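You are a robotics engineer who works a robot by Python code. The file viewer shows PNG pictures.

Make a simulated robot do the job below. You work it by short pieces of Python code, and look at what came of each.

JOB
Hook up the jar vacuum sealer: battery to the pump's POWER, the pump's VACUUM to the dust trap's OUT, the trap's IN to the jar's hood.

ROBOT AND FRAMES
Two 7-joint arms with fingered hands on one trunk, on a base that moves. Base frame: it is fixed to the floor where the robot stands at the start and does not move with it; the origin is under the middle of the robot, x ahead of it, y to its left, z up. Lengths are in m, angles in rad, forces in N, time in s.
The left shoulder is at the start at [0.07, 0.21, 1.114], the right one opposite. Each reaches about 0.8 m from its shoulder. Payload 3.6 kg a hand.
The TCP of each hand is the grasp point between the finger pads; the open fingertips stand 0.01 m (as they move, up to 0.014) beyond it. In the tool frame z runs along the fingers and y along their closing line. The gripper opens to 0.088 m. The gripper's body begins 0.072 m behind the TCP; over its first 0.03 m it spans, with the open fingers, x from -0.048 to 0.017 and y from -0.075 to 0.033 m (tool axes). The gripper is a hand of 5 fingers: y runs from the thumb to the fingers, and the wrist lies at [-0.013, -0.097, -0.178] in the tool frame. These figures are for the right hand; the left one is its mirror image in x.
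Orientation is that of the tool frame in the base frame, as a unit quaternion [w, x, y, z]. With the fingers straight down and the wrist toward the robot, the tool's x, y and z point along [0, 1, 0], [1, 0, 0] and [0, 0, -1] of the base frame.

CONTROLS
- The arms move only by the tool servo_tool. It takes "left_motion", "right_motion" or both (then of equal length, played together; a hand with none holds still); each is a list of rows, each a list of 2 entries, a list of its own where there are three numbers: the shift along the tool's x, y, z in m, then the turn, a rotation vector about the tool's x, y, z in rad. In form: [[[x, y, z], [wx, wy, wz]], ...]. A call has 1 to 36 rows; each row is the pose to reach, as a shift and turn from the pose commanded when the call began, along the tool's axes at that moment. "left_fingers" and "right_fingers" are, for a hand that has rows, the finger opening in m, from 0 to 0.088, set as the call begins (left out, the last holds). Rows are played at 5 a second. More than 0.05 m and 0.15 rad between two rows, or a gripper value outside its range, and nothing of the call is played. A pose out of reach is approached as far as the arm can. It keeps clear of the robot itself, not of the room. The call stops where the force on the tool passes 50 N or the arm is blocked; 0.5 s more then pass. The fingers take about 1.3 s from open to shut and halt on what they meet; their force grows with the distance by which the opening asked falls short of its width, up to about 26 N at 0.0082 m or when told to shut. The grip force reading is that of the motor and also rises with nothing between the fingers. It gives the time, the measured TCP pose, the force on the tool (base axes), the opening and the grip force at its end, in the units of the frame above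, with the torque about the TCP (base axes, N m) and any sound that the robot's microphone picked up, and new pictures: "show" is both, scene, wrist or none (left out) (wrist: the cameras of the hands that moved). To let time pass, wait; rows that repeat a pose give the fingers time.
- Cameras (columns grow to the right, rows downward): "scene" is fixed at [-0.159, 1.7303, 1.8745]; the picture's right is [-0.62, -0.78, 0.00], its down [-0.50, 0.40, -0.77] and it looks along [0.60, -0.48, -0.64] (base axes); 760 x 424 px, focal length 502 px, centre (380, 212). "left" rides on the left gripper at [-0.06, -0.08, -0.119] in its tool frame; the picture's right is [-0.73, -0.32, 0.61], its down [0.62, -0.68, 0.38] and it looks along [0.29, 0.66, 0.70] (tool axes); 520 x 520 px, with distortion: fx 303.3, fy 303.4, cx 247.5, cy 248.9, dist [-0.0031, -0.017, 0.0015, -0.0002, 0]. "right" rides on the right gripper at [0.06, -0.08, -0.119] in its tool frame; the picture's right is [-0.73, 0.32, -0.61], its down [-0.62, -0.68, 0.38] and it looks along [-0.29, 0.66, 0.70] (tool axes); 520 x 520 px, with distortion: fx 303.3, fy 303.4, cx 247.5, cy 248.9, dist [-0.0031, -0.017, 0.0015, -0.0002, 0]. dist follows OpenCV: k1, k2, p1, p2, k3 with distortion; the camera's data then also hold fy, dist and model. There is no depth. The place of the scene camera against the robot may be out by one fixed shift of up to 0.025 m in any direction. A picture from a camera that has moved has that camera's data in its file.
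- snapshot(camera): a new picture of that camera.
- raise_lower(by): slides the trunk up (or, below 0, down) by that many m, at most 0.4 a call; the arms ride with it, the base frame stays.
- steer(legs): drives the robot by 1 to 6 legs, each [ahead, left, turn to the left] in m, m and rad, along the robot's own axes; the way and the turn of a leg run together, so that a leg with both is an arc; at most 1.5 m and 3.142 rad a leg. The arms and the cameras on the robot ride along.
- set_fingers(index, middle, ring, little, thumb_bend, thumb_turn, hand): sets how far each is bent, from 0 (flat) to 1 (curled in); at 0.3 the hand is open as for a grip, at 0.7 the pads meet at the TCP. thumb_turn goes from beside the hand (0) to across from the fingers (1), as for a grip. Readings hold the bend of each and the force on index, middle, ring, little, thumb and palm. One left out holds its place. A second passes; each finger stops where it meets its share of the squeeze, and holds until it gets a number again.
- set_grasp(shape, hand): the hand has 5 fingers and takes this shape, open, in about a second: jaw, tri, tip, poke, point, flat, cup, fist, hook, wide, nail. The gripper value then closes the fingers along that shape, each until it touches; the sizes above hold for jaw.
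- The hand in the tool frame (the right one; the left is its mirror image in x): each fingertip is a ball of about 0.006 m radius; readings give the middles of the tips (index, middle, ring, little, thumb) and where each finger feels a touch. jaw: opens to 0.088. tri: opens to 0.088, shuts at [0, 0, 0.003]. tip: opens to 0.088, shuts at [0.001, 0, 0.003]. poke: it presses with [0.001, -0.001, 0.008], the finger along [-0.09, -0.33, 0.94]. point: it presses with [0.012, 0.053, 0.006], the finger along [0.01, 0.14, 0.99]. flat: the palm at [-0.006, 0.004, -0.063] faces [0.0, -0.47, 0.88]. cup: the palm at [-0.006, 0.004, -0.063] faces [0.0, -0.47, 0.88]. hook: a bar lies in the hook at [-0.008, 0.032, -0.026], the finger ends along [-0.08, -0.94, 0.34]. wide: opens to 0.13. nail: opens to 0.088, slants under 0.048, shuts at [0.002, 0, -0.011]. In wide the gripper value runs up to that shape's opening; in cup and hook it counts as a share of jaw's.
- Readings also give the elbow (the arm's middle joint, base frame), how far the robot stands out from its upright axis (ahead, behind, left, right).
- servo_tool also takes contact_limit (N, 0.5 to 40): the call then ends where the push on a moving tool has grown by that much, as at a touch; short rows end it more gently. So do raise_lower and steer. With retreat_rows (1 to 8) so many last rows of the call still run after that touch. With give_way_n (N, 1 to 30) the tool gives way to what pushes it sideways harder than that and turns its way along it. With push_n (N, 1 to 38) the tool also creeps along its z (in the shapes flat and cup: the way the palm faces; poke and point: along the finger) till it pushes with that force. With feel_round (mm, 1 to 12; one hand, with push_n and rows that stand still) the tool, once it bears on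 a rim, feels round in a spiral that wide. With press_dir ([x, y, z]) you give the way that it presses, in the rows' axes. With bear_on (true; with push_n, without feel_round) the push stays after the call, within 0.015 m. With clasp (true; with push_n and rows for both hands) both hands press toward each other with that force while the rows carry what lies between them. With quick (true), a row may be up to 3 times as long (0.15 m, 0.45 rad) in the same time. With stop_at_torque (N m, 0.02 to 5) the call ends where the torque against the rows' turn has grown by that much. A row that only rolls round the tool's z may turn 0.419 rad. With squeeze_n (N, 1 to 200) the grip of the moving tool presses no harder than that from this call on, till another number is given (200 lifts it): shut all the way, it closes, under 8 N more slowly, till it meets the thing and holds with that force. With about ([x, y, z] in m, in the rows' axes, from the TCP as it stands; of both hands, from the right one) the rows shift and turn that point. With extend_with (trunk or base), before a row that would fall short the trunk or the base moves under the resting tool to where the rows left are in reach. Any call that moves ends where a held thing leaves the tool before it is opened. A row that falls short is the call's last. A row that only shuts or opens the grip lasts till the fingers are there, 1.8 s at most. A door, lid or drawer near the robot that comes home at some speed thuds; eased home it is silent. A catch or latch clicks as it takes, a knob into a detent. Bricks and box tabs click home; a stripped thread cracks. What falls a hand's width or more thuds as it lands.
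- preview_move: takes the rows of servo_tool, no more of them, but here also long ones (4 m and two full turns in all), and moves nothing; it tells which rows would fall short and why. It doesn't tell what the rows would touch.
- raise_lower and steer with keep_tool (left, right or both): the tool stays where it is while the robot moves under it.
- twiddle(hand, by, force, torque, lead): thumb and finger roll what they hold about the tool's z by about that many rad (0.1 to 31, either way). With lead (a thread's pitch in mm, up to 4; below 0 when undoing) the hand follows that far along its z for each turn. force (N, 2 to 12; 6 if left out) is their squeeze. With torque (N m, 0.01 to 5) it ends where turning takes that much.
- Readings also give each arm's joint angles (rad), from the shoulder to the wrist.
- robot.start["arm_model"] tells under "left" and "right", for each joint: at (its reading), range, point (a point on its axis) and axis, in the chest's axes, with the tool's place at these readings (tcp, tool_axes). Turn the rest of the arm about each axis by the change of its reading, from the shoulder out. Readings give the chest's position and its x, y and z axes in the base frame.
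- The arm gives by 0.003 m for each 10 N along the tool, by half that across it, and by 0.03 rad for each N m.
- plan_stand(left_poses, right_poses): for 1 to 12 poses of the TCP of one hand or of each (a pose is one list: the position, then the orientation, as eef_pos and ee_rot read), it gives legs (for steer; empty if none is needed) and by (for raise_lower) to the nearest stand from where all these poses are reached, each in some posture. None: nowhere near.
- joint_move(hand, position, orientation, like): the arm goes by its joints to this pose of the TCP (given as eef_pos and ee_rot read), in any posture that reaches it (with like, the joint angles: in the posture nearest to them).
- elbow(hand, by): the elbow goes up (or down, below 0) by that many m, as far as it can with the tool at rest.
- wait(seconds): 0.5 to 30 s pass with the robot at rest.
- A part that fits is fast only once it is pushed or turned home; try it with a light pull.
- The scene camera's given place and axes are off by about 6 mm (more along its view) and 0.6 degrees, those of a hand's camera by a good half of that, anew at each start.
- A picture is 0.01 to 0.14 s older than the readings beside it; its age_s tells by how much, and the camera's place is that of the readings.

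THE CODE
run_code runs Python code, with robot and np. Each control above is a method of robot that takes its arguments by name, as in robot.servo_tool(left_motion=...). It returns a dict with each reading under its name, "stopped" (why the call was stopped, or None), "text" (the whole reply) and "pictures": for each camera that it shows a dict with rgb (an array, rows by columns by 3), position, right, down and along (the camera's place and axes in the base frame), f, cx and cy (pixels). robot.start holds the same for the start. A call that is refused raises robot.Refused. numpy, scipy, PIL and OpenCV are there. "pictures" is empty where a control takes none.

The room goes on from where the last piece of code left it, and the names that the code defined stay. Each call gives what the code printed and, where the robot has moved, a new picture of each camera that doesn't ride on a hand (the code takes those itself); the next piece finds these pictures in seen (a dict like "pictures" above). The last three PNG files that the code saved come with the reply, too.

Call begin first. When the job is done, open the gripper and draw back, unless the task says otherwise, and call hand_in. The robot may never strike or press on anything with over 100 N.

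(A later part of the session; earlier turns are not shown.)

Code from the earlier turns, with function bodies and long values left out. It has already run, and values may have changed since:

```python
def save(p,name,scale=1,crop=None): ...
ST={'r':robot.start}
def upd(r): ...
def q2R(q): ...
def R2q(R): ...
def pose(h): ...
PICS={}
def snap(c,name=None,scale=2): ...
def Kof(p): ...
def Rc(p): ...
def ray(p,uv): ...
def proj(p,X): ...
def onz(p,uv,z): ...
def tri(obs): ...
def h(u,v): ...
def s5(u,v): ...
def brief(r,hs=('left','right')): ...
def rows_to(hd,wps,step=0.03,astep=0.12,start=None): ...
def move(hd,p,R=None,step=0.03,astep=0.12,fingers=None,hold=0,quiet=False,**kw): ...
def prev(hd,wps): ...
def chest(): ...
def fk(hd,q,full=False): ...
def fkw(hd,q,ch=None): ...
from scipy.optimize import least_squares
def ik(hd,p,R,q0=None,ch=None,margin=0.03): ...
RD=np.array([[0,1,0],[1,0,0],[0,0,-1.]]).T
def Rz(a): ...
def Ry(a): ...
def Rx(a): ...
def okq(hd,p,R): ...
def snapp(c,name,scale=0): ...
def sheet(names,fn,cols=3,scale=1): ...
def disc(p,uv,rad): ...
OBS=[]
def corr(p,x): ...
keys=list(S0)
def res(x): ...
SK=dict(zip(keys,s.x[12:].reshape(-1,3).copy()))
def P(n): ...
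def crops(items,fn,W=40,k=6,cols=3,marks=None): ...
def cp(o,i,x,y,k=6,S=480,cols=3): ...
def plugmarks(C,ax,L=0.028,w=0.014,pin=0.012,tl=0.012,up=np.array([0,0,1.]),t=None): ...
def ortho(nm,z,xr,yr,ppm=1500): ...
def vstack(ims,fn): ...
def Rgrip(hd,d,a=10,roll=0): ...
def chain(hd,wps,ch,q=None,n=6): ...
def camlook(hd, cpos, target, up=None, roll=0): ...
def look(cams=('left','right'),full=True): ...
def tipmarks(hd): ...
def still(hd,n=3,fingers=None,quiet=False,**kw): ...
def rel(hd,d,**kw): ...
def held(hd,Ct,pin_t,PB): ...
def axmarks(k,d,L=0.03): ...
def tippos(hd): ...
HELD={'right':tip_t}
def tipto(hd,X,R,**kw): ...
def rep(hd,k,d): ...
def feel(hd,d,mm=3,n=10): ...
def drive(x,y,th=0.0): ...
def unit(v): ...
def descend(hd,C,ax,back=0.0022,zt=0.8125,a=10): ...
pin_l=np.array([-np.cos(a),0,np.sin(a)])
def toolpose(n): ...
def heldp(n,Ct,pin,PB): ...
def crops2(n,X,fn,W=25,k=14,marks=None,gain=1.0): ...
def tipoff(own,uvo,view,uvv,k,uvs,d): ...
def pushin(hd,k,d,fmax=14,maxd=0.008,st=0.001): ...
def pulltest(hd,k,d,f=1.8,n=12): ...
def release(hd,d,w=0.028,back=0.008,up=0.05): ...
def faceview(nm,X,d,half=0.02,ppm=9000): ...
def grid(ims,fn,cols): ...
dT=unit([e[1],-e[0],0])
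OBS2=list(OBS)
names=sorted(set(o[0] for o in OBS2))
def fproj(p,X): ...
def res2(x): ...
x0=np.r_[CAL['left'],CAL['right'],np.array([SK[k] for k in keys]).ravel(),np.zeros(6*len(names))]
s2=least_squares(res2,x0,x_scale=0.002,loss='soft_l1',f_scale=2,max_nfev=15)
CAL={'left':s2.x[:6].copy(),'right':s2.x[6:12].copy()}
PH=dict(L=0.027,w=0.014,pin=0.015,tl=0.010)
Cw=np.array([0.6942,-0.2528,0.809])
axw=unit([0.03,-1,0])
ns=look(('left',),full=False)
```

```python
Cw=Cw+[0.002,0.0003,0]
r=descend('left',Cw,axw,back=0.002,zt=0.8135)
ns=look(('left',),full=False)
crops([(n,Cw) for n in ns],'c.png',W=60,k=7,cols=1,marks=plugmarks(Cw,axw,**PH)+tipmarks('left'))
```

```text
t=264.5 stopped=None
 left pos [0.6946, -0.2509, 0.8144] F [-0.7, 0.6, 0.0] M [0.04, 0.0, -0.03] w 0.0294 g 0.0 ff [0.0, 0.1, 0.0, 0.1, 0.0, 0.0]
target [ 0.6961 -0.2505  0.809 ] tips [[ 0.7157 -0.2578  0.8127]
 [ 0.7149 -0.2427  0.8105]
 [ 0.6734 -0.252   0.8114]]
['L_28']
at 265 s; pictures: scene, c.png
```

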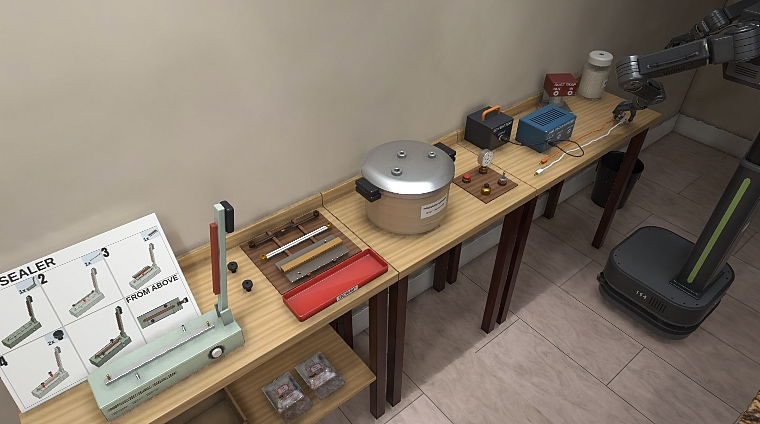

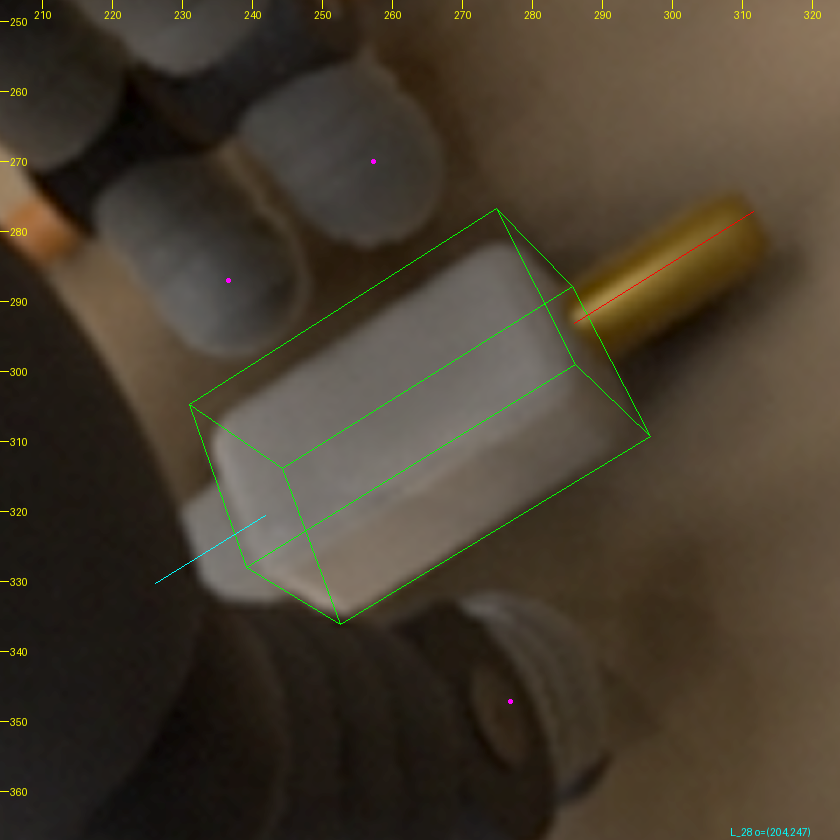

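```python
r=rel('left',[0.0008,0,-0.002],step=0.001,hold=2)
r=still('left',6,fingers=0.0045,squeeze_n=200);print(r['left_fingertips'])
r=rel('left',[0.005,0.005,0.04],step=0.008,hold=1);print(r['left_fingertips'])
# simple clearance model
def boxd(X,c,hs,yaw=0):
    Y=np.abs((X-c)@Rz(yaw))-hs;return np.linalg.norm(np.maximum(Y,0),axis=-1)+np.minimum(Y.max(-1),0)
def room(X):
    tc=(SK['out']+SK['in'])/2+dT*0.04
    D=[boxd(X,[0.82,0.5,0.78],[0.21,0.96,0.022]),boxd(X,[0.818,0.127,0.85],[0.068,0.10,0.05],1.6),boxd(X,[0.93,0.32,0.88],[0.052,0.066,0.078]),
       boxd(X,[tc[0],tc[1],0.88],[0.042,0.055,0.08],-34.4),1.06-X[...,0],
       np.maximum(np.hypot(X[...,0]-0.945,X[...,1]+0.368)-0.055,X[...,2]-0.995),boxd(X,[0.76,0.53,0.86],[0.08,0.08,0.06])]
    return np.min(D,0)
def handpts(hd,p,R):
    T=np.array([[0.007,0.021,0.003,.008],[-0.008,0.021,0.003,.008],[0,-0.021,0.003,.008],[0.005,0.035,-0.035,.013],[-0.035,0.025,-0.04,.016],[0,-0.035,-0.04,.015],[-0.012,0.0,-0.07,.035],[-0.013,-0.04,-0.105,.04],[-0.013,-0.07,-0.143,.045],[-0.013,-0.097,-0.178,.05],[0.06,-0.08,-0.119,.025]])
    if hd=='left': T[:,0]*=-1
    return p+T[:,:3]@R.T,T[:,3]
def armpts(hd,q,ch=None):
    p,R,pts=fkw(hd,q,ch);X,r_=handpts(hd,p,R)
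    F=np.array([pts[3]+(pts[5]-pts[3])*t for t in np.linspace(0,1,6)]+[pts[1]+(pts[3]-pts[1])*t for t in (0.5,0.75)])
    return np.r_[X,F],np.r_[r_,[0.055]*8]
def clear(hd,q,other=None,ch=None):
    X,r_=armpts(hd,q,ch);c1=(room(X)-r_).min();c2=9
    if other is not None:
        Y,s_=other;c2=(np.linalg.norm(X[:,None]-Y[None],axis=-1)-r_[:,None]-s_[None]).min()
    return c1,c2
def viewers(hd,cands,target,other,rolls=(-60,-40,-20,0,20,40,60)):
    out=[]
    for cpos in cands:
        for ro in rolls:
            p,R=camlook(hd,np.array(cpos),target,roll=ro);q,e1,e2=ik(hd,p,R,margin=0.12)
            if e1>0.002 or e2>0.02: continue
            c1,c2=clear(hd,q,other);out.append((cpos,ro,p,R));print(len(out)-1,cpos,ro,p,np.round(q,1),'room %.3f other %.3f'%(c1,c2))
    return out
Rt=Rgrip('left',dT,10,15)
ql=ik('left',SK['out']-dT*0.015+[0,0,0.004],Rt)[0];print(clear('left',ql))
V=viewers('right',[[0.70,-0.18,1.02],[0.70,-0.24,1.0]],SK['out']-dT*0.02,armpts('left',ql))
```

```text
t=266.1 stopped=None
 left pos [0.6964, -0.2504, 0.8128] F [0.2, -0.7, -0.3] M [0.01, -0.01, -0.01] w 0.0294 g 0.0 ff [0.0, 0.0, 0.1, 0.0, 0.1, 0.1]
t=268.5 stopped=None
 left pos [0.6966, -0.2506, 0.8125] F [-1.0, -0.8, -0.8] M [0.01, 0.01, 0.03] w 0.0096 g 17.5 ff [8.1, 7.8, 0.1, 0.0, 15.9, 0.1]
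[[-0.007, 0.0108, 0.0027], [0.009, 0.0103, 0.0026], [0.0207, -0.0038, -0.0547], [0.0311, -0.0048, -0.0587], [0.0001, -0.0098, 0.0022]]
t=270.3 stopped=None
 left pos [0.7026, -0.245, 0.8532] F [-0.1, 0.2, -0.5] M [0.0, 0.0, -0.01] w 0.0102 g 17.6 ff [7.8, 8.0, 0.0, 0.0, 15.6, 0.1]
[[-0.007, 0.0108, 0.0027], [0.0085, 0.0094, 0.0026], [0.0207, -0.0038, -0.0547], [0.0309, -0.0044, -0.0586], [0.0001, -0.0108, 0.0022]]
(np.float64(-0.0023328962753300583), 9)
0 [0.7, -0.24, 1.0] 40 [ 0.7856 -0.1823  0.8838] [ 0.1 -0.1 -0.4  1.5 -2.7  0.6 -2.5] room 0.060 other 0.124
1 [0.7, -0.24, 1.0] 60 [ 0.7676 -0.1623  0.8836] [ 0.1 -0.1 -0.6  1.5 -2.7  0.5 -2.1] room 0.043 other 0.125
at 270 s; pictures: scene
```

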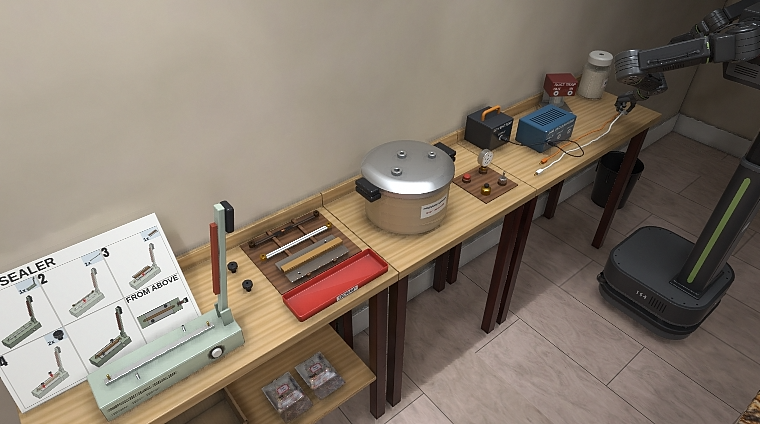

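```python
Cl=np.array([-0.0025,0,0.0035]);HELD['left']=Cl+pin_l*0.0285
preT=SK['out']-dT*0.045-Rt@HELD['left']
print(preT,prev('left',[([0.79,-0.19,0.92],Rgrip('left',[0.5,-0.86,0])),(preT,Rt),(preT+dT*0.065,Rt)]))
r=move('left',[0.79,-0.19,0.92],Rgrip('left',[0.5,-0.86,0]),step=0.02)
r=move('left',preT+[-0.01,0,0.01],Rt,step=0.02)
r=move('left',preT,Rt,step=0.01,hold=1)
ns=look(('left',),full=True)
V=viewers('right',[[0.66,-0.22,1.02],[0.68,-0.26,1.03],[0.66,-0.28,1.0]],SK['out']-dT*0.02,armpts('left',ql),rolls=(0,20,40,60,80))
```

```text
[ 0.861  -0.0226  0.9064] every row is in reach
left fingertips at the last pose, as now bent (base frame): [[0.924, -0.055, 0.9], [0.911, -0.048, 0.898], [0.892, -0.034, 0.954], [0.884, -0.028, 0.956], [0.906, -0.069, 0.905]]
t=272.3 stopped=None
 left pos [0.7888, -0.1912, 0.9192] F [0.1, -0.9, -1.3] M [0.0, 0.01, 0.03] w 0.0102 g 17.8 ff [7.8, 8.0, 0.1, 0.0, 15.7, 0.1]
t=274.7 stopped=None
 left pos [0.8504, -0.0214, 0.918] F [0.0, -0.2, 0.2] M [0.0, -0.03, 0.01] w 0.0102 g 17.9 ff [7.6, 8.0, 0.0, 0.0, 15.7, 0.0]
t=275.7 stopped=None
 left pos [0.862, -0.0222, 0.9057] F [-0.9, -0.5, -0.6] M [0.01, 0.0, 0.04] w 0.0102 g 18.1 ff [7.7, 8.1, 0.1, 0.0, 15.7, 0.1]
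['L_29']
0 [0.68, -0.26, 1.03] 60 [ 0.7414 -0.1856  0.9081] [-0.1 -0.3 -0.3  1.7 -2.7  0.8 -2.4] room 0.068 other 0.154
1 [0.68, -0.26, 1.03] 80 [ 0.7272 -0.1645  0.9168] [-0.1 -0.2 -0.4  1.7 -2.7  0.8 -2. ] room 0.064 other 0.154
2 [0.66, -0.28, 1.0] 20 [ 0.7687 -0.2346  0.8986] [ 0.   0.1 -0.5  1.7 -2.7  0.6 -2.7] room 0.081 other 0.169
3 [0.66, -0.28, 1.0] 40 [ 0.7498 -0.2177  0.8894] [ 0.   0.1 -0.6  1.7 -2.7  0.5 -2.3] room 0.065 other 0.172
4 [0.66, -0.28, 1.0] 60 [ 0.7316 -0.1978  0.8892] [ 0.   0.1 -0.7  1.7 -2.7  0.4 -1.9] room 0.047 other 0.174
5 [0.66, -0.28, 1.0] 80 [ 0.7164 -0.1774  0.8977] [-0.   0.1 -0.7  1.7 -2.7  0.4 -1.6] room 0.042 other 0.173
at 276 s; pictures: scene, full.png
```

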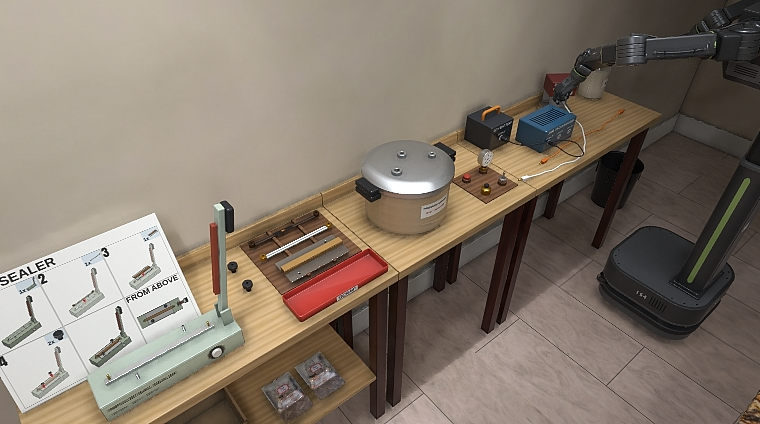

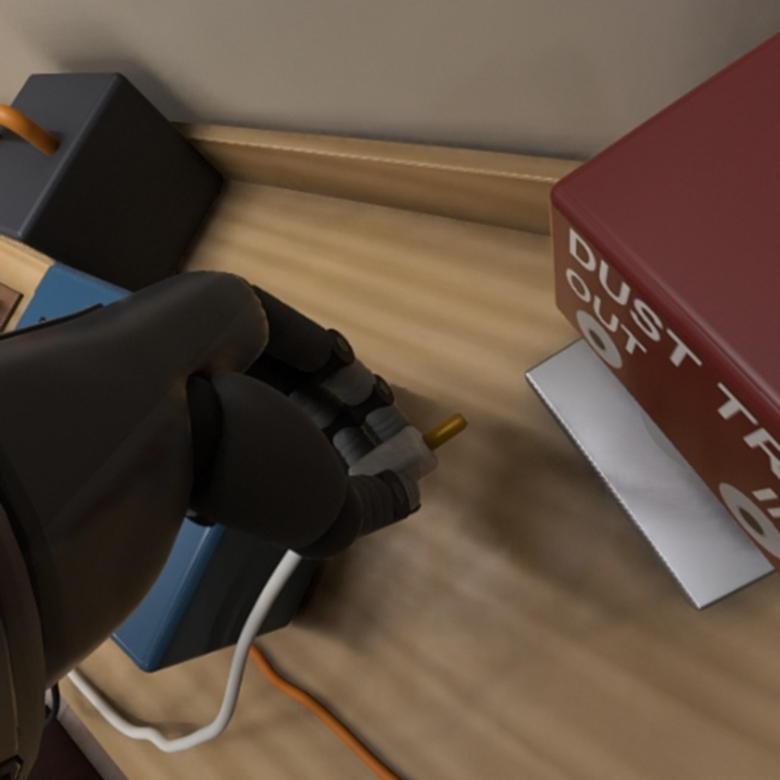

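```python
_,_,pr,Rr=V[2]
t=prev('right',[(pr+[0,0,0.02],Rr)]);print(t)
if 'every row' in t:
    r=move('right',pr+[0,0,0.02],Rr,hold=1);print(r['right_joint angles'],r['right_elbow'])
    ns=look()
    crops2(ns[1],SK['out']-dT*0.035,'c.png',W=50,k=7,marks=heldp(ns[0],Cl,pin_l,PH)+axmarks('out',dT,0.05),gain=1.3)
    crops2(ns[0],SK['out']-dT*0.035,'c2.png',W=85,k=4,marks=heldp(ns[0],Cl,pin_l,PH)+axmarks('out',dT,0.05))
```

```text
right hand would fall short: row 3, 4 (row 3: joint 5 at its end (1 is at the shoulder); short by 0.067 m and 0.175 rad; another posture of the arm reaches the last pose; with extend_with the robot looks for a place from which the rows are in reach)
right fingertips at the last pose, as now bent (base frame): [[0.786, -0.225, 0.925], [0.791, -0.237, 0.915], [0.762, -0.283, 0.935], [0.762, -0.293, 0.933], [0.749, -0.235, 0.91]]
at 276 s; pictures: scene
```

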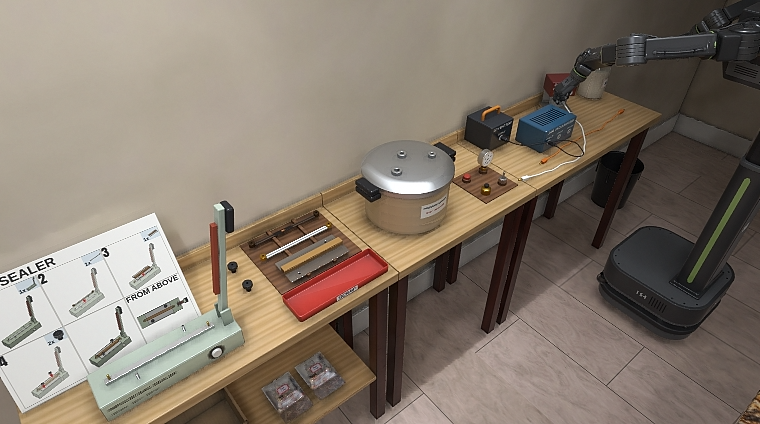

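```python
q=np.array(ST['r']['right_joint angles']);print(q)
pf=np.array([0.76,-0.58,1.05])
qa,e1,e2=ik('right',pf,Rr);print(qa,e1,e2)
qf=qa.copy();qf[4]+=np.pi;qf[5]*=-1;qf[6]+=np.pi
qb,e1,e2=ik('right',pf,Rr,qf);print(qb,e1,e2)
qc,e1,e2=ik('right',pr,Rr,qb);print(qc,e1,e2,clear('right',qc,armpts('left',ql)))
for t in np.linspace(0,1,7):
    qq=q+(qb-q)*t;print(fkw('right',qq)[0],np.round(clear('right',qq,armpts('left',ql)),3))
```

```text
[ 1.66   1.243 -2.037  2.477 -2.529  1.192 -1.642]
[ 2.0082  1.5283 -2.5356  1.9799 -2.8323 -0.2015 -1.3797] 0.005604708228242538 0.03310377626593319
[ 2.0506  1.5521 -2.5356  1.9874 -0.0882  0.2015  2.1586] 2.0818899510592885e-06 1.3646497139971045e-05
[ 1.2949  0.3544 -2.2545  1.7272  2.6214  0.8387 -0.213 ] 2.3618116330877707e-05 3.464011861019866e-05 (np.float64(0.08070911751771973), np.float64(0.1691859497111804))
[ 0.6979 -0.5186  1.0212] [0.189 0.372]
[ 0.6719 -0.5011  1.0035] [0.186 0.375]
[ 0.6742 -0.4936  1.0077] [0.182 0.386]
[ 0.6907 -0.505   1.0137] [0.189 0.399]
[ 0.7059 -0.5247  1.0185] [0.205 0.386]
[ 0.7251 -0.5448  1.0307] [0.195 0.401]
[ 0.76 -0.58  1.05] [0.2   0.442]
at 276 s; pictures: none, as the robot has not moved
```

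```python
def viewers(hd,cands,target,other,rolls=(-60,-40,-20,0,20,40,60),seed=None):
    out=[]
    for cpos in cands:
        for ro in rolls:
            p,R=camlook(hd,np.array(cpos),target,roll=ro);q,e1,e2=ik(hd,p,R,seed,margin=0.12)
            if e1>0.002 or e2>0.02: continue
            c1,c2=clear(hd,q,other);out.append((cpos,ro,p,R,q));print(len(out)-1,cpos,ro,p,np.round(q,1),'room %.3f other %.3f'%(c1,c2))
    return out
V=viewers('right',[[0.70,-0.20,1.03],[0.70,-0.25,1.02]],SK['out']-dT*0.02,armpts('left',ql),rolls=(-60,-40,-20,0,20),seed=[1.2,0.5,-1.8,1.8,-0.2,-0.8,2.0])
```

```text
0 [0.7, -0.2, 1.03] -60 [ 0.8508 -0.1815  0.9971] [ 1.5  0.1 -2.1  1.6  0.2 -1.   1.2] room 0.039 other 0.030
1 [0.7, -0.2, 1.03] -40 [ 0.8447 -0.1932  0.9736] [ 1.4  0.2 -2.   1.6  0.1 -1.   1.4] room 0.037 other 0.057
2 [0.7, -0.2, 1.03] -20 [ 0.8331 -0.1975  0.9497] [ 1.3  0.2 -1.9  1.6  0.1 -0.9  1.7] room 0.045 other 0.076
3 [0.7, -0.2, 1.03] 0 [ 0.8173 -0.1937  0.9283] [ 1.2  0.3 -1.8  1.6  0.1 -0.9  1.9] room 0.053 other 0.099
4 [0.7, -0.2, 1.03] 20 [ 0.7994 -0.1824  0.9118] [ 1.   0.3 -1.7  1.6  0.  -0.9  2.1] room 0.059 other 0.109
5 [0.7, -0.25, 1.02] -60 [ 0.848  -0.2116  0.992 ] [ 1.5  0.2 -2.1  1.7 -0.1 -0.8  1.3] room 0.058 other 0.061
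6 [0.7, -0.25, 1.02] -40 [ 0.8435 -0.2215  0.9674] [ 1.4  0.3 -2.   1.7 -0.1 -0.8  1.6] room 0.060 other 0.082
7 [0.7, -0.25, 1.02] -20 [ 0.8326 -0.2245  0.943 ] [ 1.3  0.4 -2.   1.7 -0.1 -0.7  1.8] room 0.068 other 0.100
8 [0.7, -0.25, 1.02] 0 [ 0.8167 -0.2203  0.9217] [ 1.2  0.4 -1.8  1.6 -0.1 -0.7  2. ] room 0.074 other 0.121
9 [0.7, -0.25, 1.02] 20 [ 0.7977 -0.2094  0.9061] [ 1.   0.4 -1.7  1.6 -0.1 -0.6  2.2] room 0.078 other 0.132
at 276 s; pictures: none, as the robot has not moved
```

```python
_,_,pr,Rr,qv=V[4]
pf=np.array([0.74,-0.56,1.06])
qb,e1,e2=ik('right',pf,Rr,qv);print(qb,e1,e2)
try:
    r=upd(robot.joint_move(hand='right',position=list(map(float,pf)),orientation=R2q(Rr),like=list(map(float,qb))));brief(r);print(r['right_joint angles'],r['right_elbow'])
    t=prev('right',[(pr+[0,-0.02,0.01],Rr)]);print(t)
except robot.Refused as e: print('refused',e)
```

```text
[ 1.1614  1.6043 -1.534   2.2204  1.0897 -0.303   1.0379] 2.5626775423411685e-06 2.472463082658614e-05
t=280.0 stopped=None
 left pos [0.8622, -0.0227, 0.9057] F [0.4, -0.2, 0.2] M [-0.01, 0.01, -0.01] w 0.0092 g 15.4 ff [7.2, 7.4, 0.0, 0.0, 14.4, 0.0]
 right pos [0.7403, -0.5593, 1.0603] F [0.7, -0.4, 0.9] M [-0.05, -0.01, 0.04] w 0.0263 g 0.1 ff [0.1, 0.0, 0.0, 0.0, 0.0, 0.0]
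[1.145, 1.613, -1.518, 2.227, 1.079, -0.295, 1.049] [0.3833, -0.8192, 1.2746]
every row is in reach
right fingertips at the last pose, as now bent (base frame): [[0.818, -0.195, 0.924], [0.819, -0.208, 0.915], [0.789, -0.247, 0.945], [0.788, -0.258, 0.945], [0.778, -0.202, 0.914]]
at 280 s; pictures: scene
```

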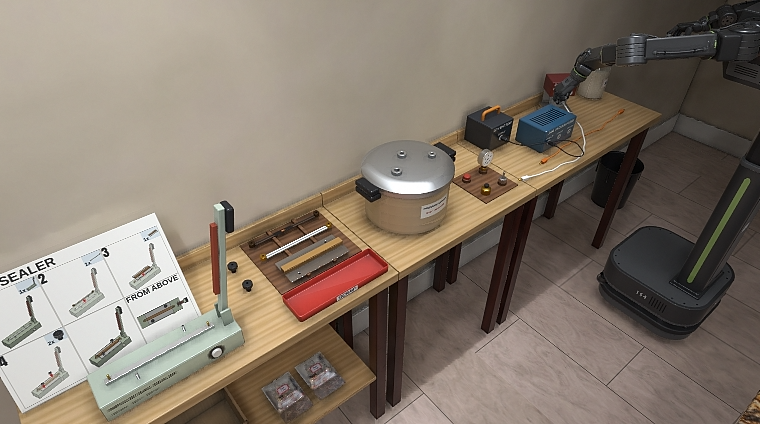

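```python
r=move('right',pr+[-0.005,-0.005,0.005],Rr,hold=1);print(r['right_joint angles'],r['right_elbow'])
ns=look()
crops2(ns[1],SK['out']-dT*0.035,'c.png',W=50,k=7,marks=heldp(ns[0],Cl,pin_l,PH)+axmarks('out',dT,0.05),gain=1.3)
crops2(ns[0],SK['out']-dT*0.035,'c2.png',W=85,k=4,marks=heldp(ns[0],Cl,pin_l,PH)+axmarks('out',dT,0.05))
```

```text
t=284.2 stopped=None
 right pos [0.7944, -0.1887, 0.9145] F [-0.3, -0.5, -0.1] M [-0.03, 0.01, -0.03] w 0.0263 g 0.0 ff [0.0, 0.0, 0.0, 0.0, 0.0, 0.1]
[0.817, 0.321, -1.457, 1.667, 0.003, -0.887, 1.854] [0.5871, -0.5805, 1.0794]
['L_30', 'R_30']
at 285 s; pictures: scene, full.png, c.png, c2.png
```

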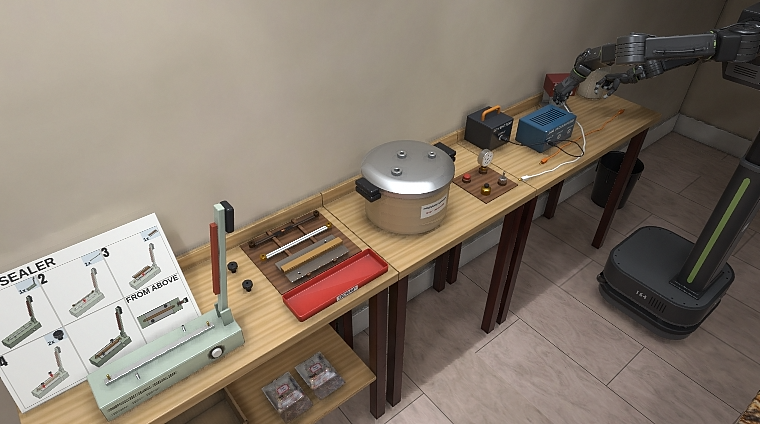

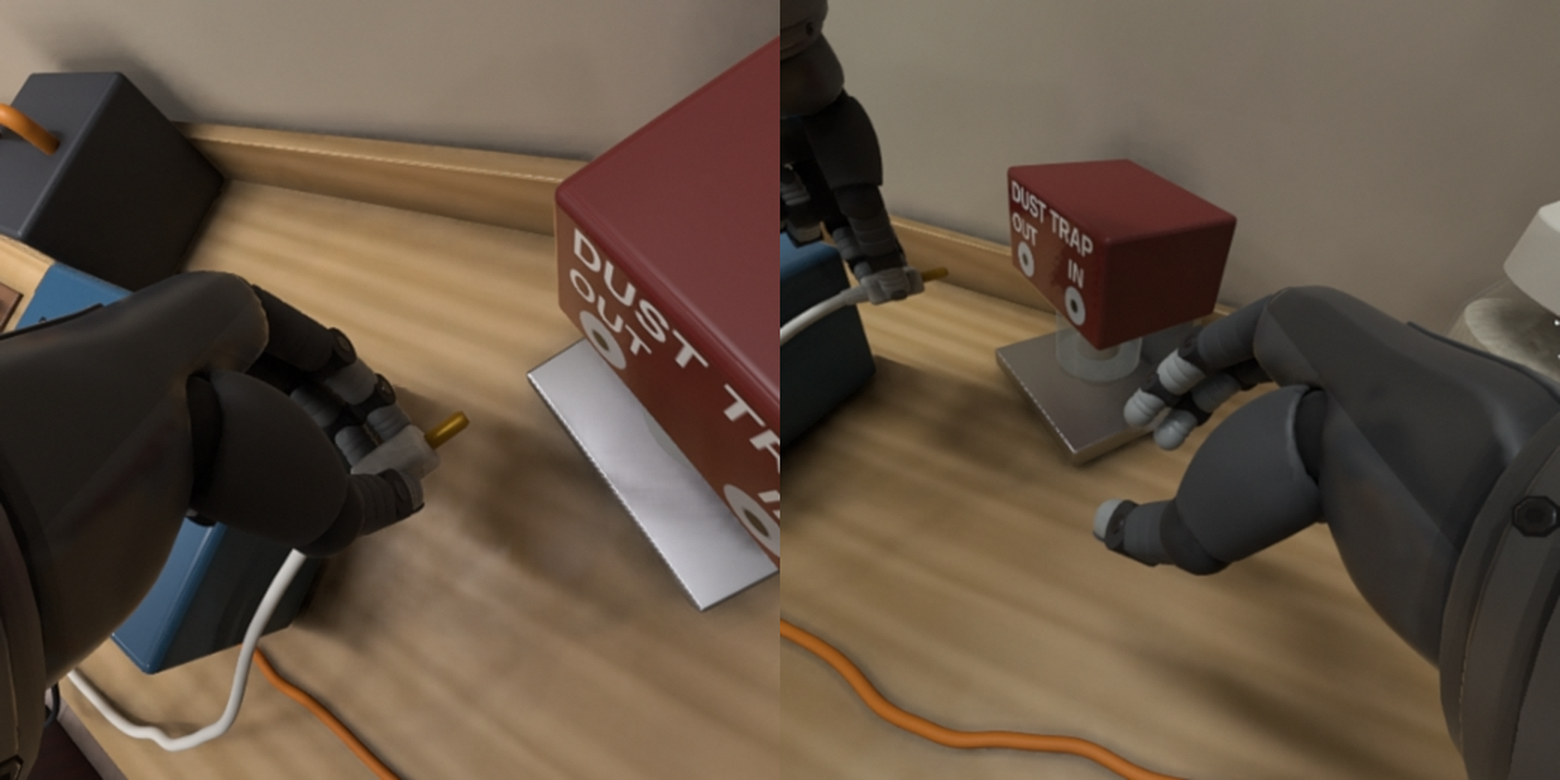

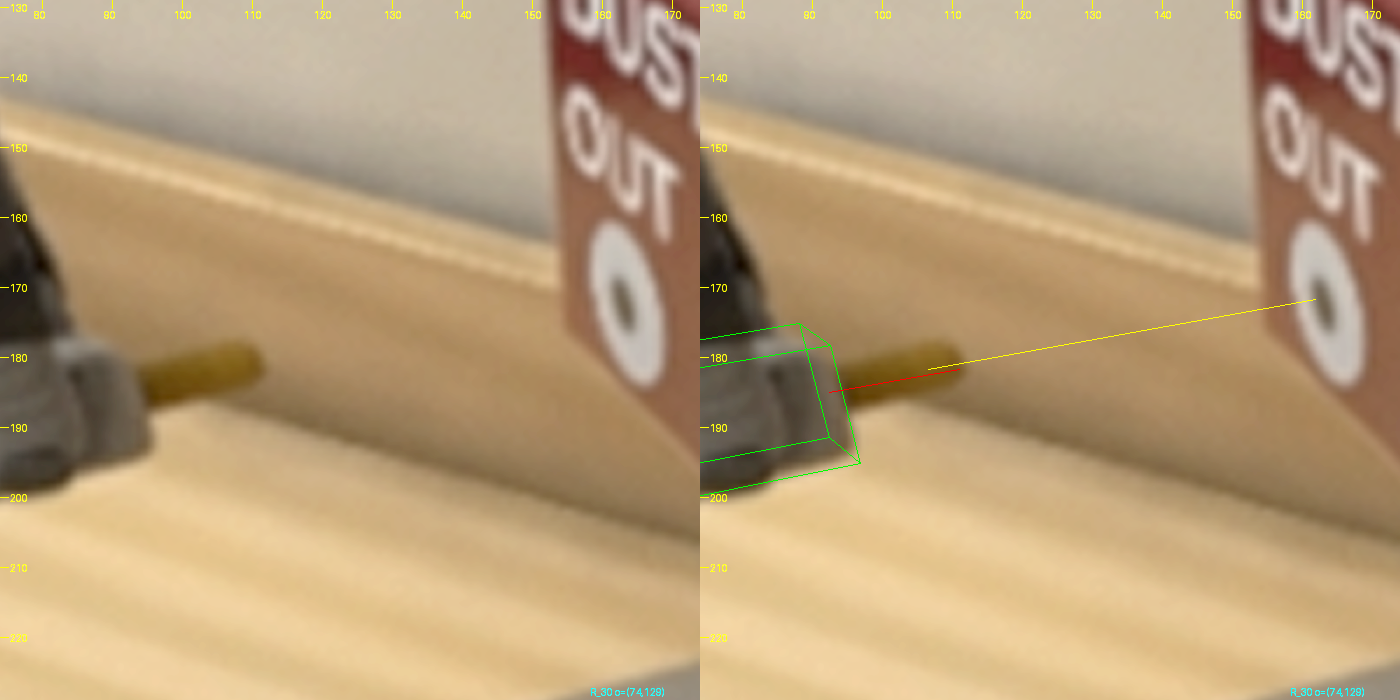

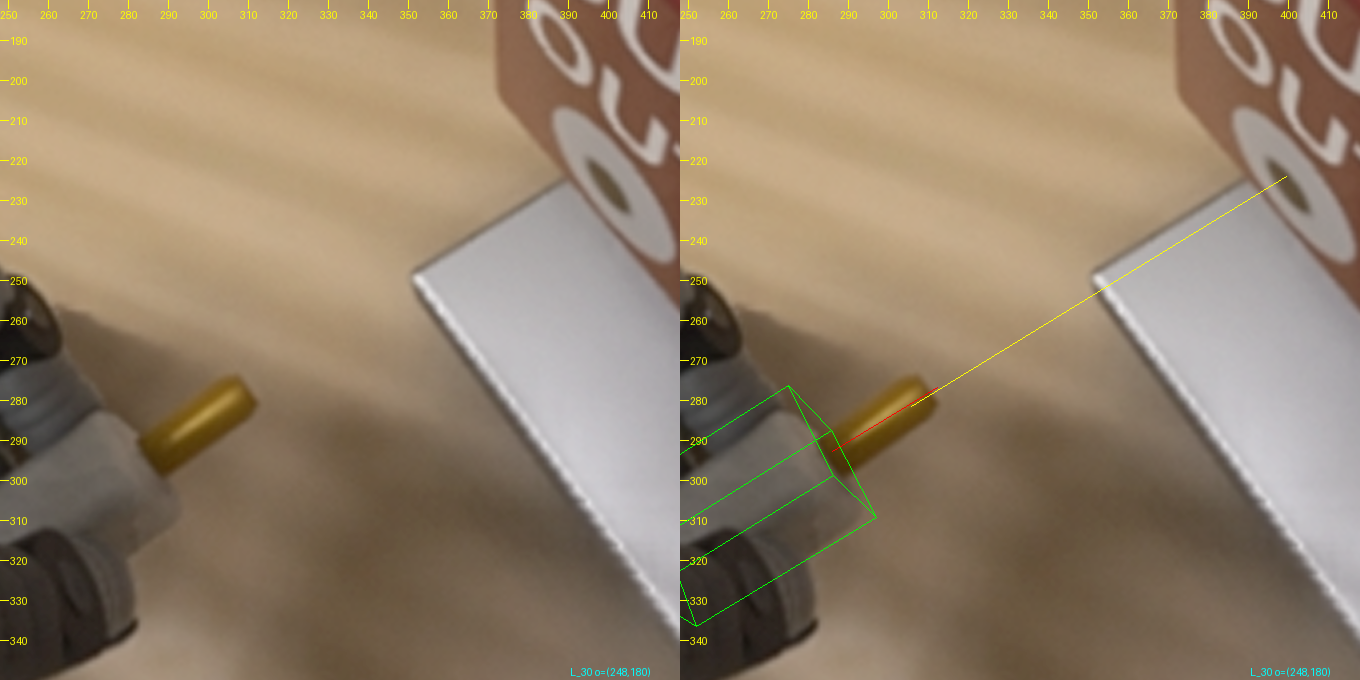

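```python
sT=np.array([dT[1],-dT[0],0])
offT=sT*0.0012+[0,0,-0.001]
tipto('left',SK['out']-dT*0.012+offT,Rt,step=0.008,hold=2);rep('left','out',dT)
tipto('left',SK['out']-dT*0.005+offT,Rt,step=0.003,hold=2);rep('left','out',dT)
ns=look(full=False)
crops2(ns[1],SK['out']-dT*0.012,'c.png',W=25,k=14,marks=axmarks('out',dT),gain=1.2)
crops2(ns[0],SK['out']-dT*0.012,'c2.png',W=35,k=10,marks=axmarks('out',dT))
```

```text
t=287.0 stopped=None
 left pos [0.8844, -0.0414, 0.9066] F [1.1, -0.2, -0.6] M [0.01, -0.03, -0.01] w 0.0094 g 14.6 ff [6.7, 7.5, 0.0, 0.0, 14.1, 0.0]
  depth -0.0151 lateral [-0.0013 -0.0019  0.0002] axis [ 0.8273 -0.5618 -0.0024] meanF [0.32, -0.12, -0.18]
t=288.5 stopped=None
 left pos [0.8949, -0.0496, 0.9035] F [0.3, 0.5, -0.3] M [0.02, 0.0, 0.0] w 0.0094 g 15.0 ff [6.6, 7.1, 0.0, 0.0, 13.7, 0.0]
  depth -0.0018 lateral [-0.0018 -0.0026 -0.0029] axis [ 0.8273 -0.5618 -0.0024] meanF [-0.16, -0.16, -0.27]
['L_31', 'R_31']
at 289 s; pictures: scene, c.png, c2.png
```

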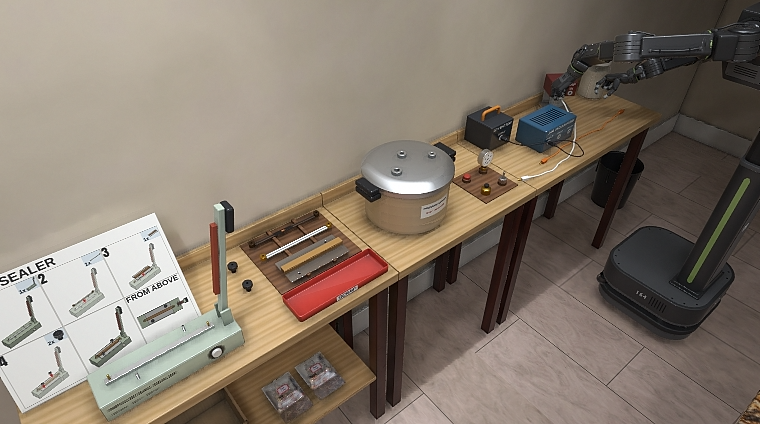

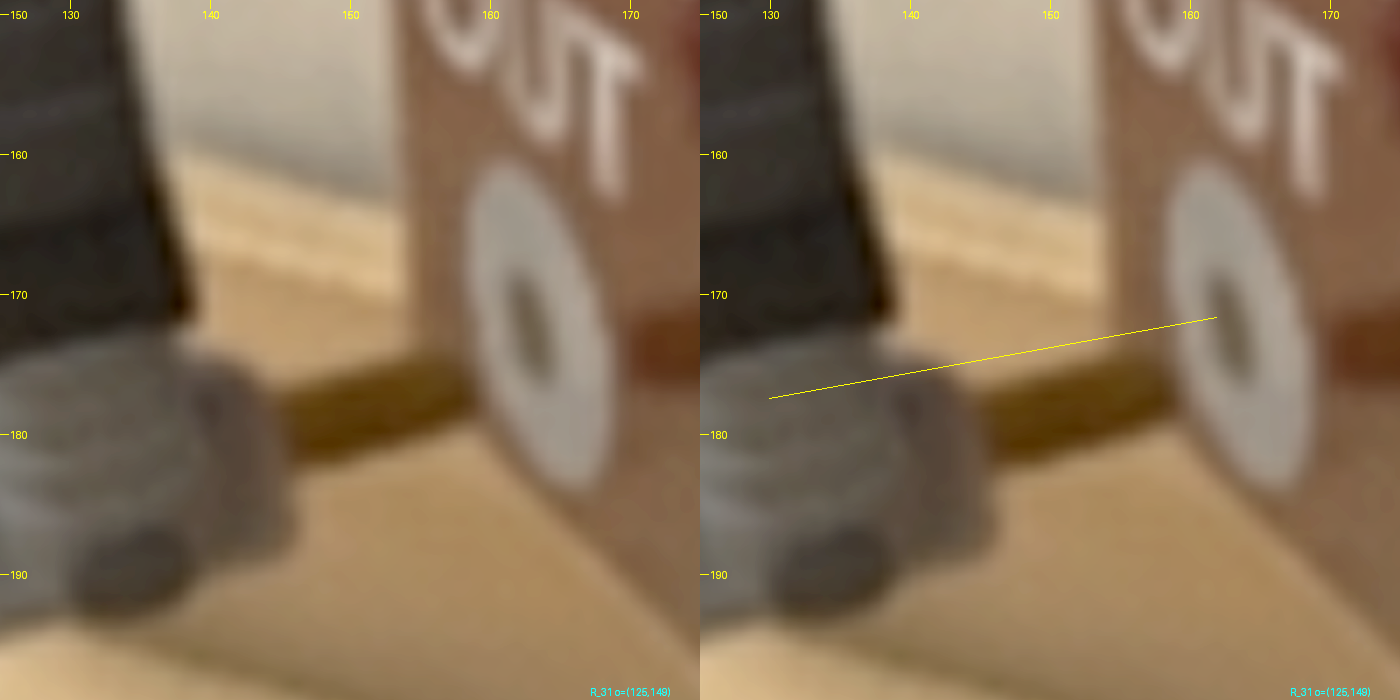

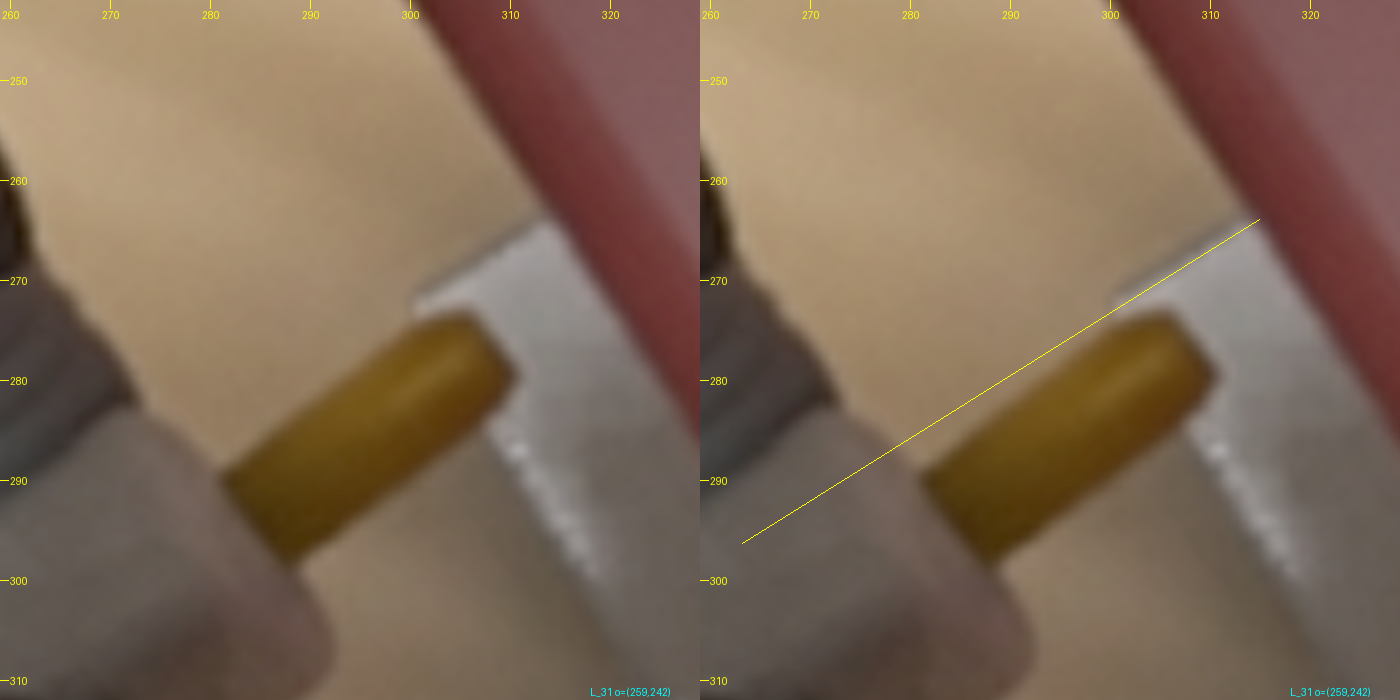

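```python
X=tippos('left');p,R=pose('left')
tipto('left',X-sT*0.0015+[0,0,0.002]-dT*0.001,Rz(-4)@R,step=0.001,astep=0.02,hold=4);rep('left','out',dT)
ns=look(full=False);rep('left','out',dT)
crops2(ns[1],SK['out']-dT*0.012,'c.png',W=25,k=14,marks=axmarks('out',dT),gain=1.2)
crops2(ns[0],SK['out']-dT*0.012,'c2.png',W=35,k=10,marks=axmarks('out',dT))
```

```text
t=290.9 stopped=None
 left pos [0.8953, -0.0446, 0.9041] F [0.3, 0.2, -0.1] M [0.01, -0.01, -0.01] w 0.0092 g 14.9 ff [6.0, 7.3, 0.0, 0.0, 13.4, 0.1]
  depth -0.0044 lateral [-0.0005 -0.0008 -0.0021] axis [ 0.7861 -0.618   0.0063] meanF [-0.01, 0.07, -0.45]
['L_32', 'R_32']
  depth -0.0044 lateral [-0.0005 -0.0008 -0.0021] axis [ 0.7861 -0.618   0.0063] meanF [0.0, -0.14, -0.27]
at 291 s; pictures: scene, c.png, c2.png
```

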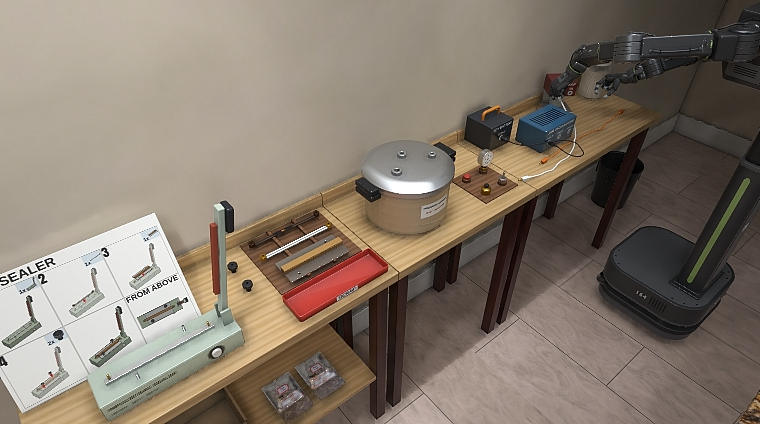

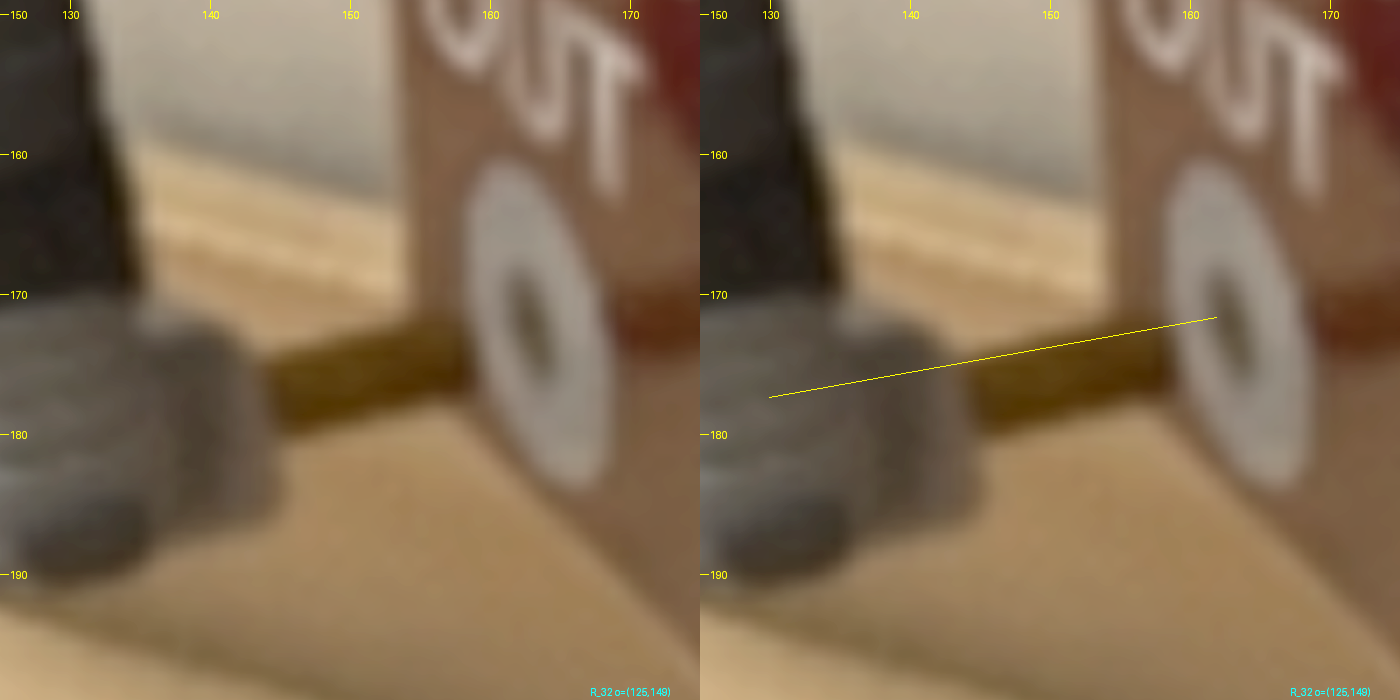

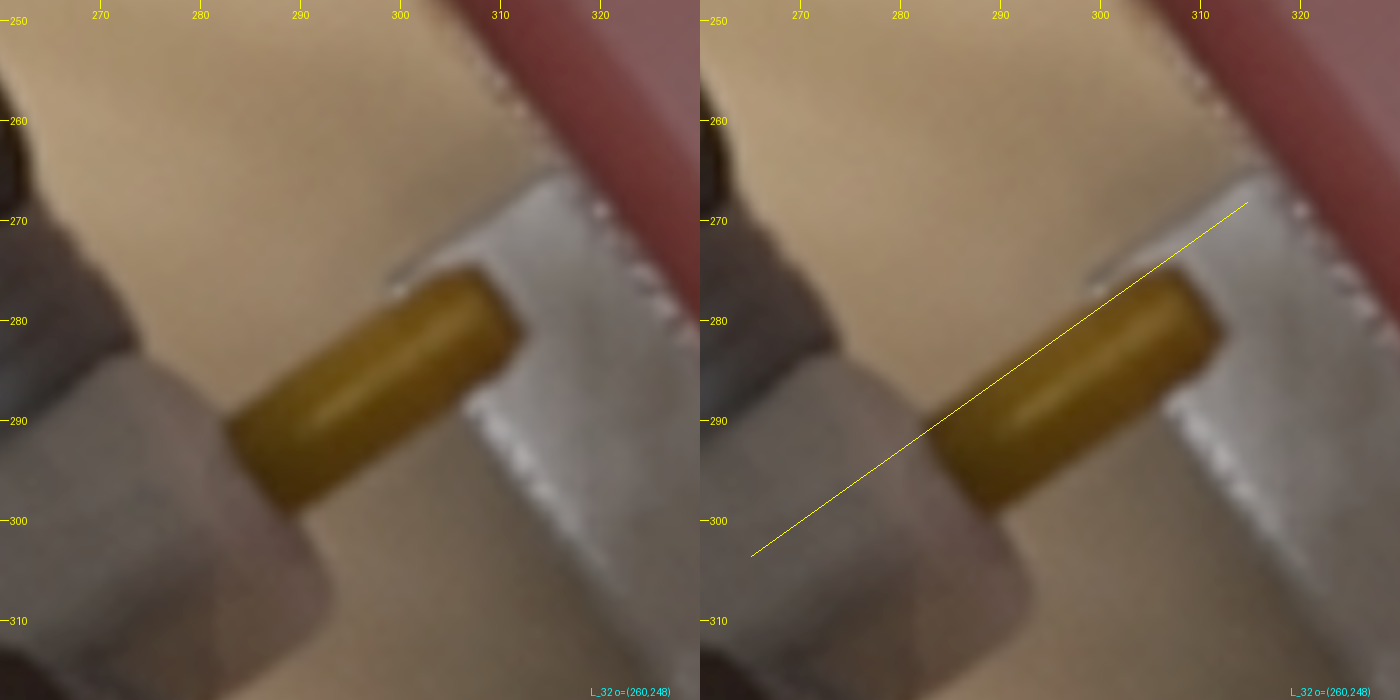

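```python
r=rel('left',-sT*0.0007+[0,0,0.0004]+dT*0.002,step=0.001,hold=2);rep('left','out',dT)
r=pushin('left','out',dT,4.5,0.012)
ns=look(full=False)
crops2(ns[1],SK['out']-dT*0.012,'c.png',W=25,k=14,marks=axmarks('out',dT),gain=1.2)
def sockpx(n,k):
    p=P(n);z=(SK[k]-p['position'])@p['along'];d=disc(p,proj(p,SK[k]),0.0115*303/z);return None if d is None else np.round(d[0],1)
print(sockpx('R_30','in'),sockpx(ns[1],'in'))
```

```text
t=292.5 stopped=None
 left pos [0.8967, -0.0468, 0.9051] F [-0.4, -1.2, -1.0] M [0.01, -0.03, -0.01] w 0.0093 g 14.2 ff [6.1, 7.2, 0.1, 0.0, 13.3, 0.0]
  depth -0.0020 lateral [-0.0011 -0.0017 -0.0011] axis [ 0.7861 -0.618   0.0063] meanF [0.3, -0.05, 0.01]
depth 0.0006 lat [-0.0007 -0.001  -0.0001] F [ 0.03 -0.1  -0.45] M [0.01, 0.05, -0.01] None None [6.0, 7.3, 0.1, 0.0, 13.3, 0.0]
depth -0.0003 lat [-0.0006 -0.0008 -0.0022] F [-0.33 -0.23  0.  ] M [0.0, -0.02, 0.03] None None [6.0, 7.2, 0.1, 0.1, 13.3, 0.1]
depth 0.0022 lat [-0.0006 -0.0008 -0.0004] F [ 0.06  0.2  -0.06] M [0.01, 0.0, 0.04] None None [6.1, 7.1, 0.0, 0.1, 13.2, 0.0]
depth 0.0024 lat [-0.0009 -0.0014 -0.0009] F [-0.01  0.13 -0.02] M [0.0, -0.02, 0.03] None None [6.0, 7.2, 0.1, 0.0, 13.4, 0.1]
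depth 0.0034 lat [-0.0003 -0.0004 -0.0012] F [ 0.29  0.33 -0.12] M [0.0, 0.0, 0.0] None None [6.1, 7.2, 0.0, 0.0, 13.2, 0.0]
depth 0.0045 lat [-0.0003 -0.0004 -0.0002] F [-0.24 -0.08 -0.58] M [-0.04, 0.04, 0.03] None None [5.9, 7.2, 0.1, 0.1, 13.4, 0.1]
depth 0.0055 lat [ 0.0002  0.0002 -0.0009] F [-1.22 -0.26 -0.94] M [0.0, 0.0, 0.0] None None [6.0, 6.3, 0.0, 0.0, 13.1, 0.1]
depth 0.0051 lat [ 0.0003  0.0005 -0.0011] F [-1.44  0.4  -0.51] M [-0.02, -0.02, -0.02] None None [5.8, 6.5, 0.0, 0.0, 12.9, 0.1]
depth 0.0065 lat [-0.0002 -0.0003  0.0001] F [-1.68  0.32 -0.72] M [0.01, 0.01, 0.01] None None [6.3, 6.2, 0.1, 0.0, 12.7, 0.1]
depth 0.0066 lat [-0.0001 -0.0001 -0.0009] F [-2.22  1.79 -0.86] M [0.04, 0.0, -0.01] None None [5.9, 6.4, 0.0, 0.1, 12.9, 0.1]
depth 0.0070 lat [ 0.0002  0.0004 -0.0014] F [-3.53  1.55 -0.4 ] M [-0.02, 0.01, -0.04] None None [5.8, 6.7, 0.0, 0.1, 13.5, 0.0]
depth 0.0082 lat [ 0.001   0.0015 -0.0006] F [-4.67  2.49 -0.21] M [0.03, 0.02, 0.0] None None [6.0, 7.0, 0.0, 0.0, 13.6, 0.0]
['L_33', 'R_33']
[196.1 203.6] [196.8 203. ]
at 302 s; pictures: scene, c.png
```

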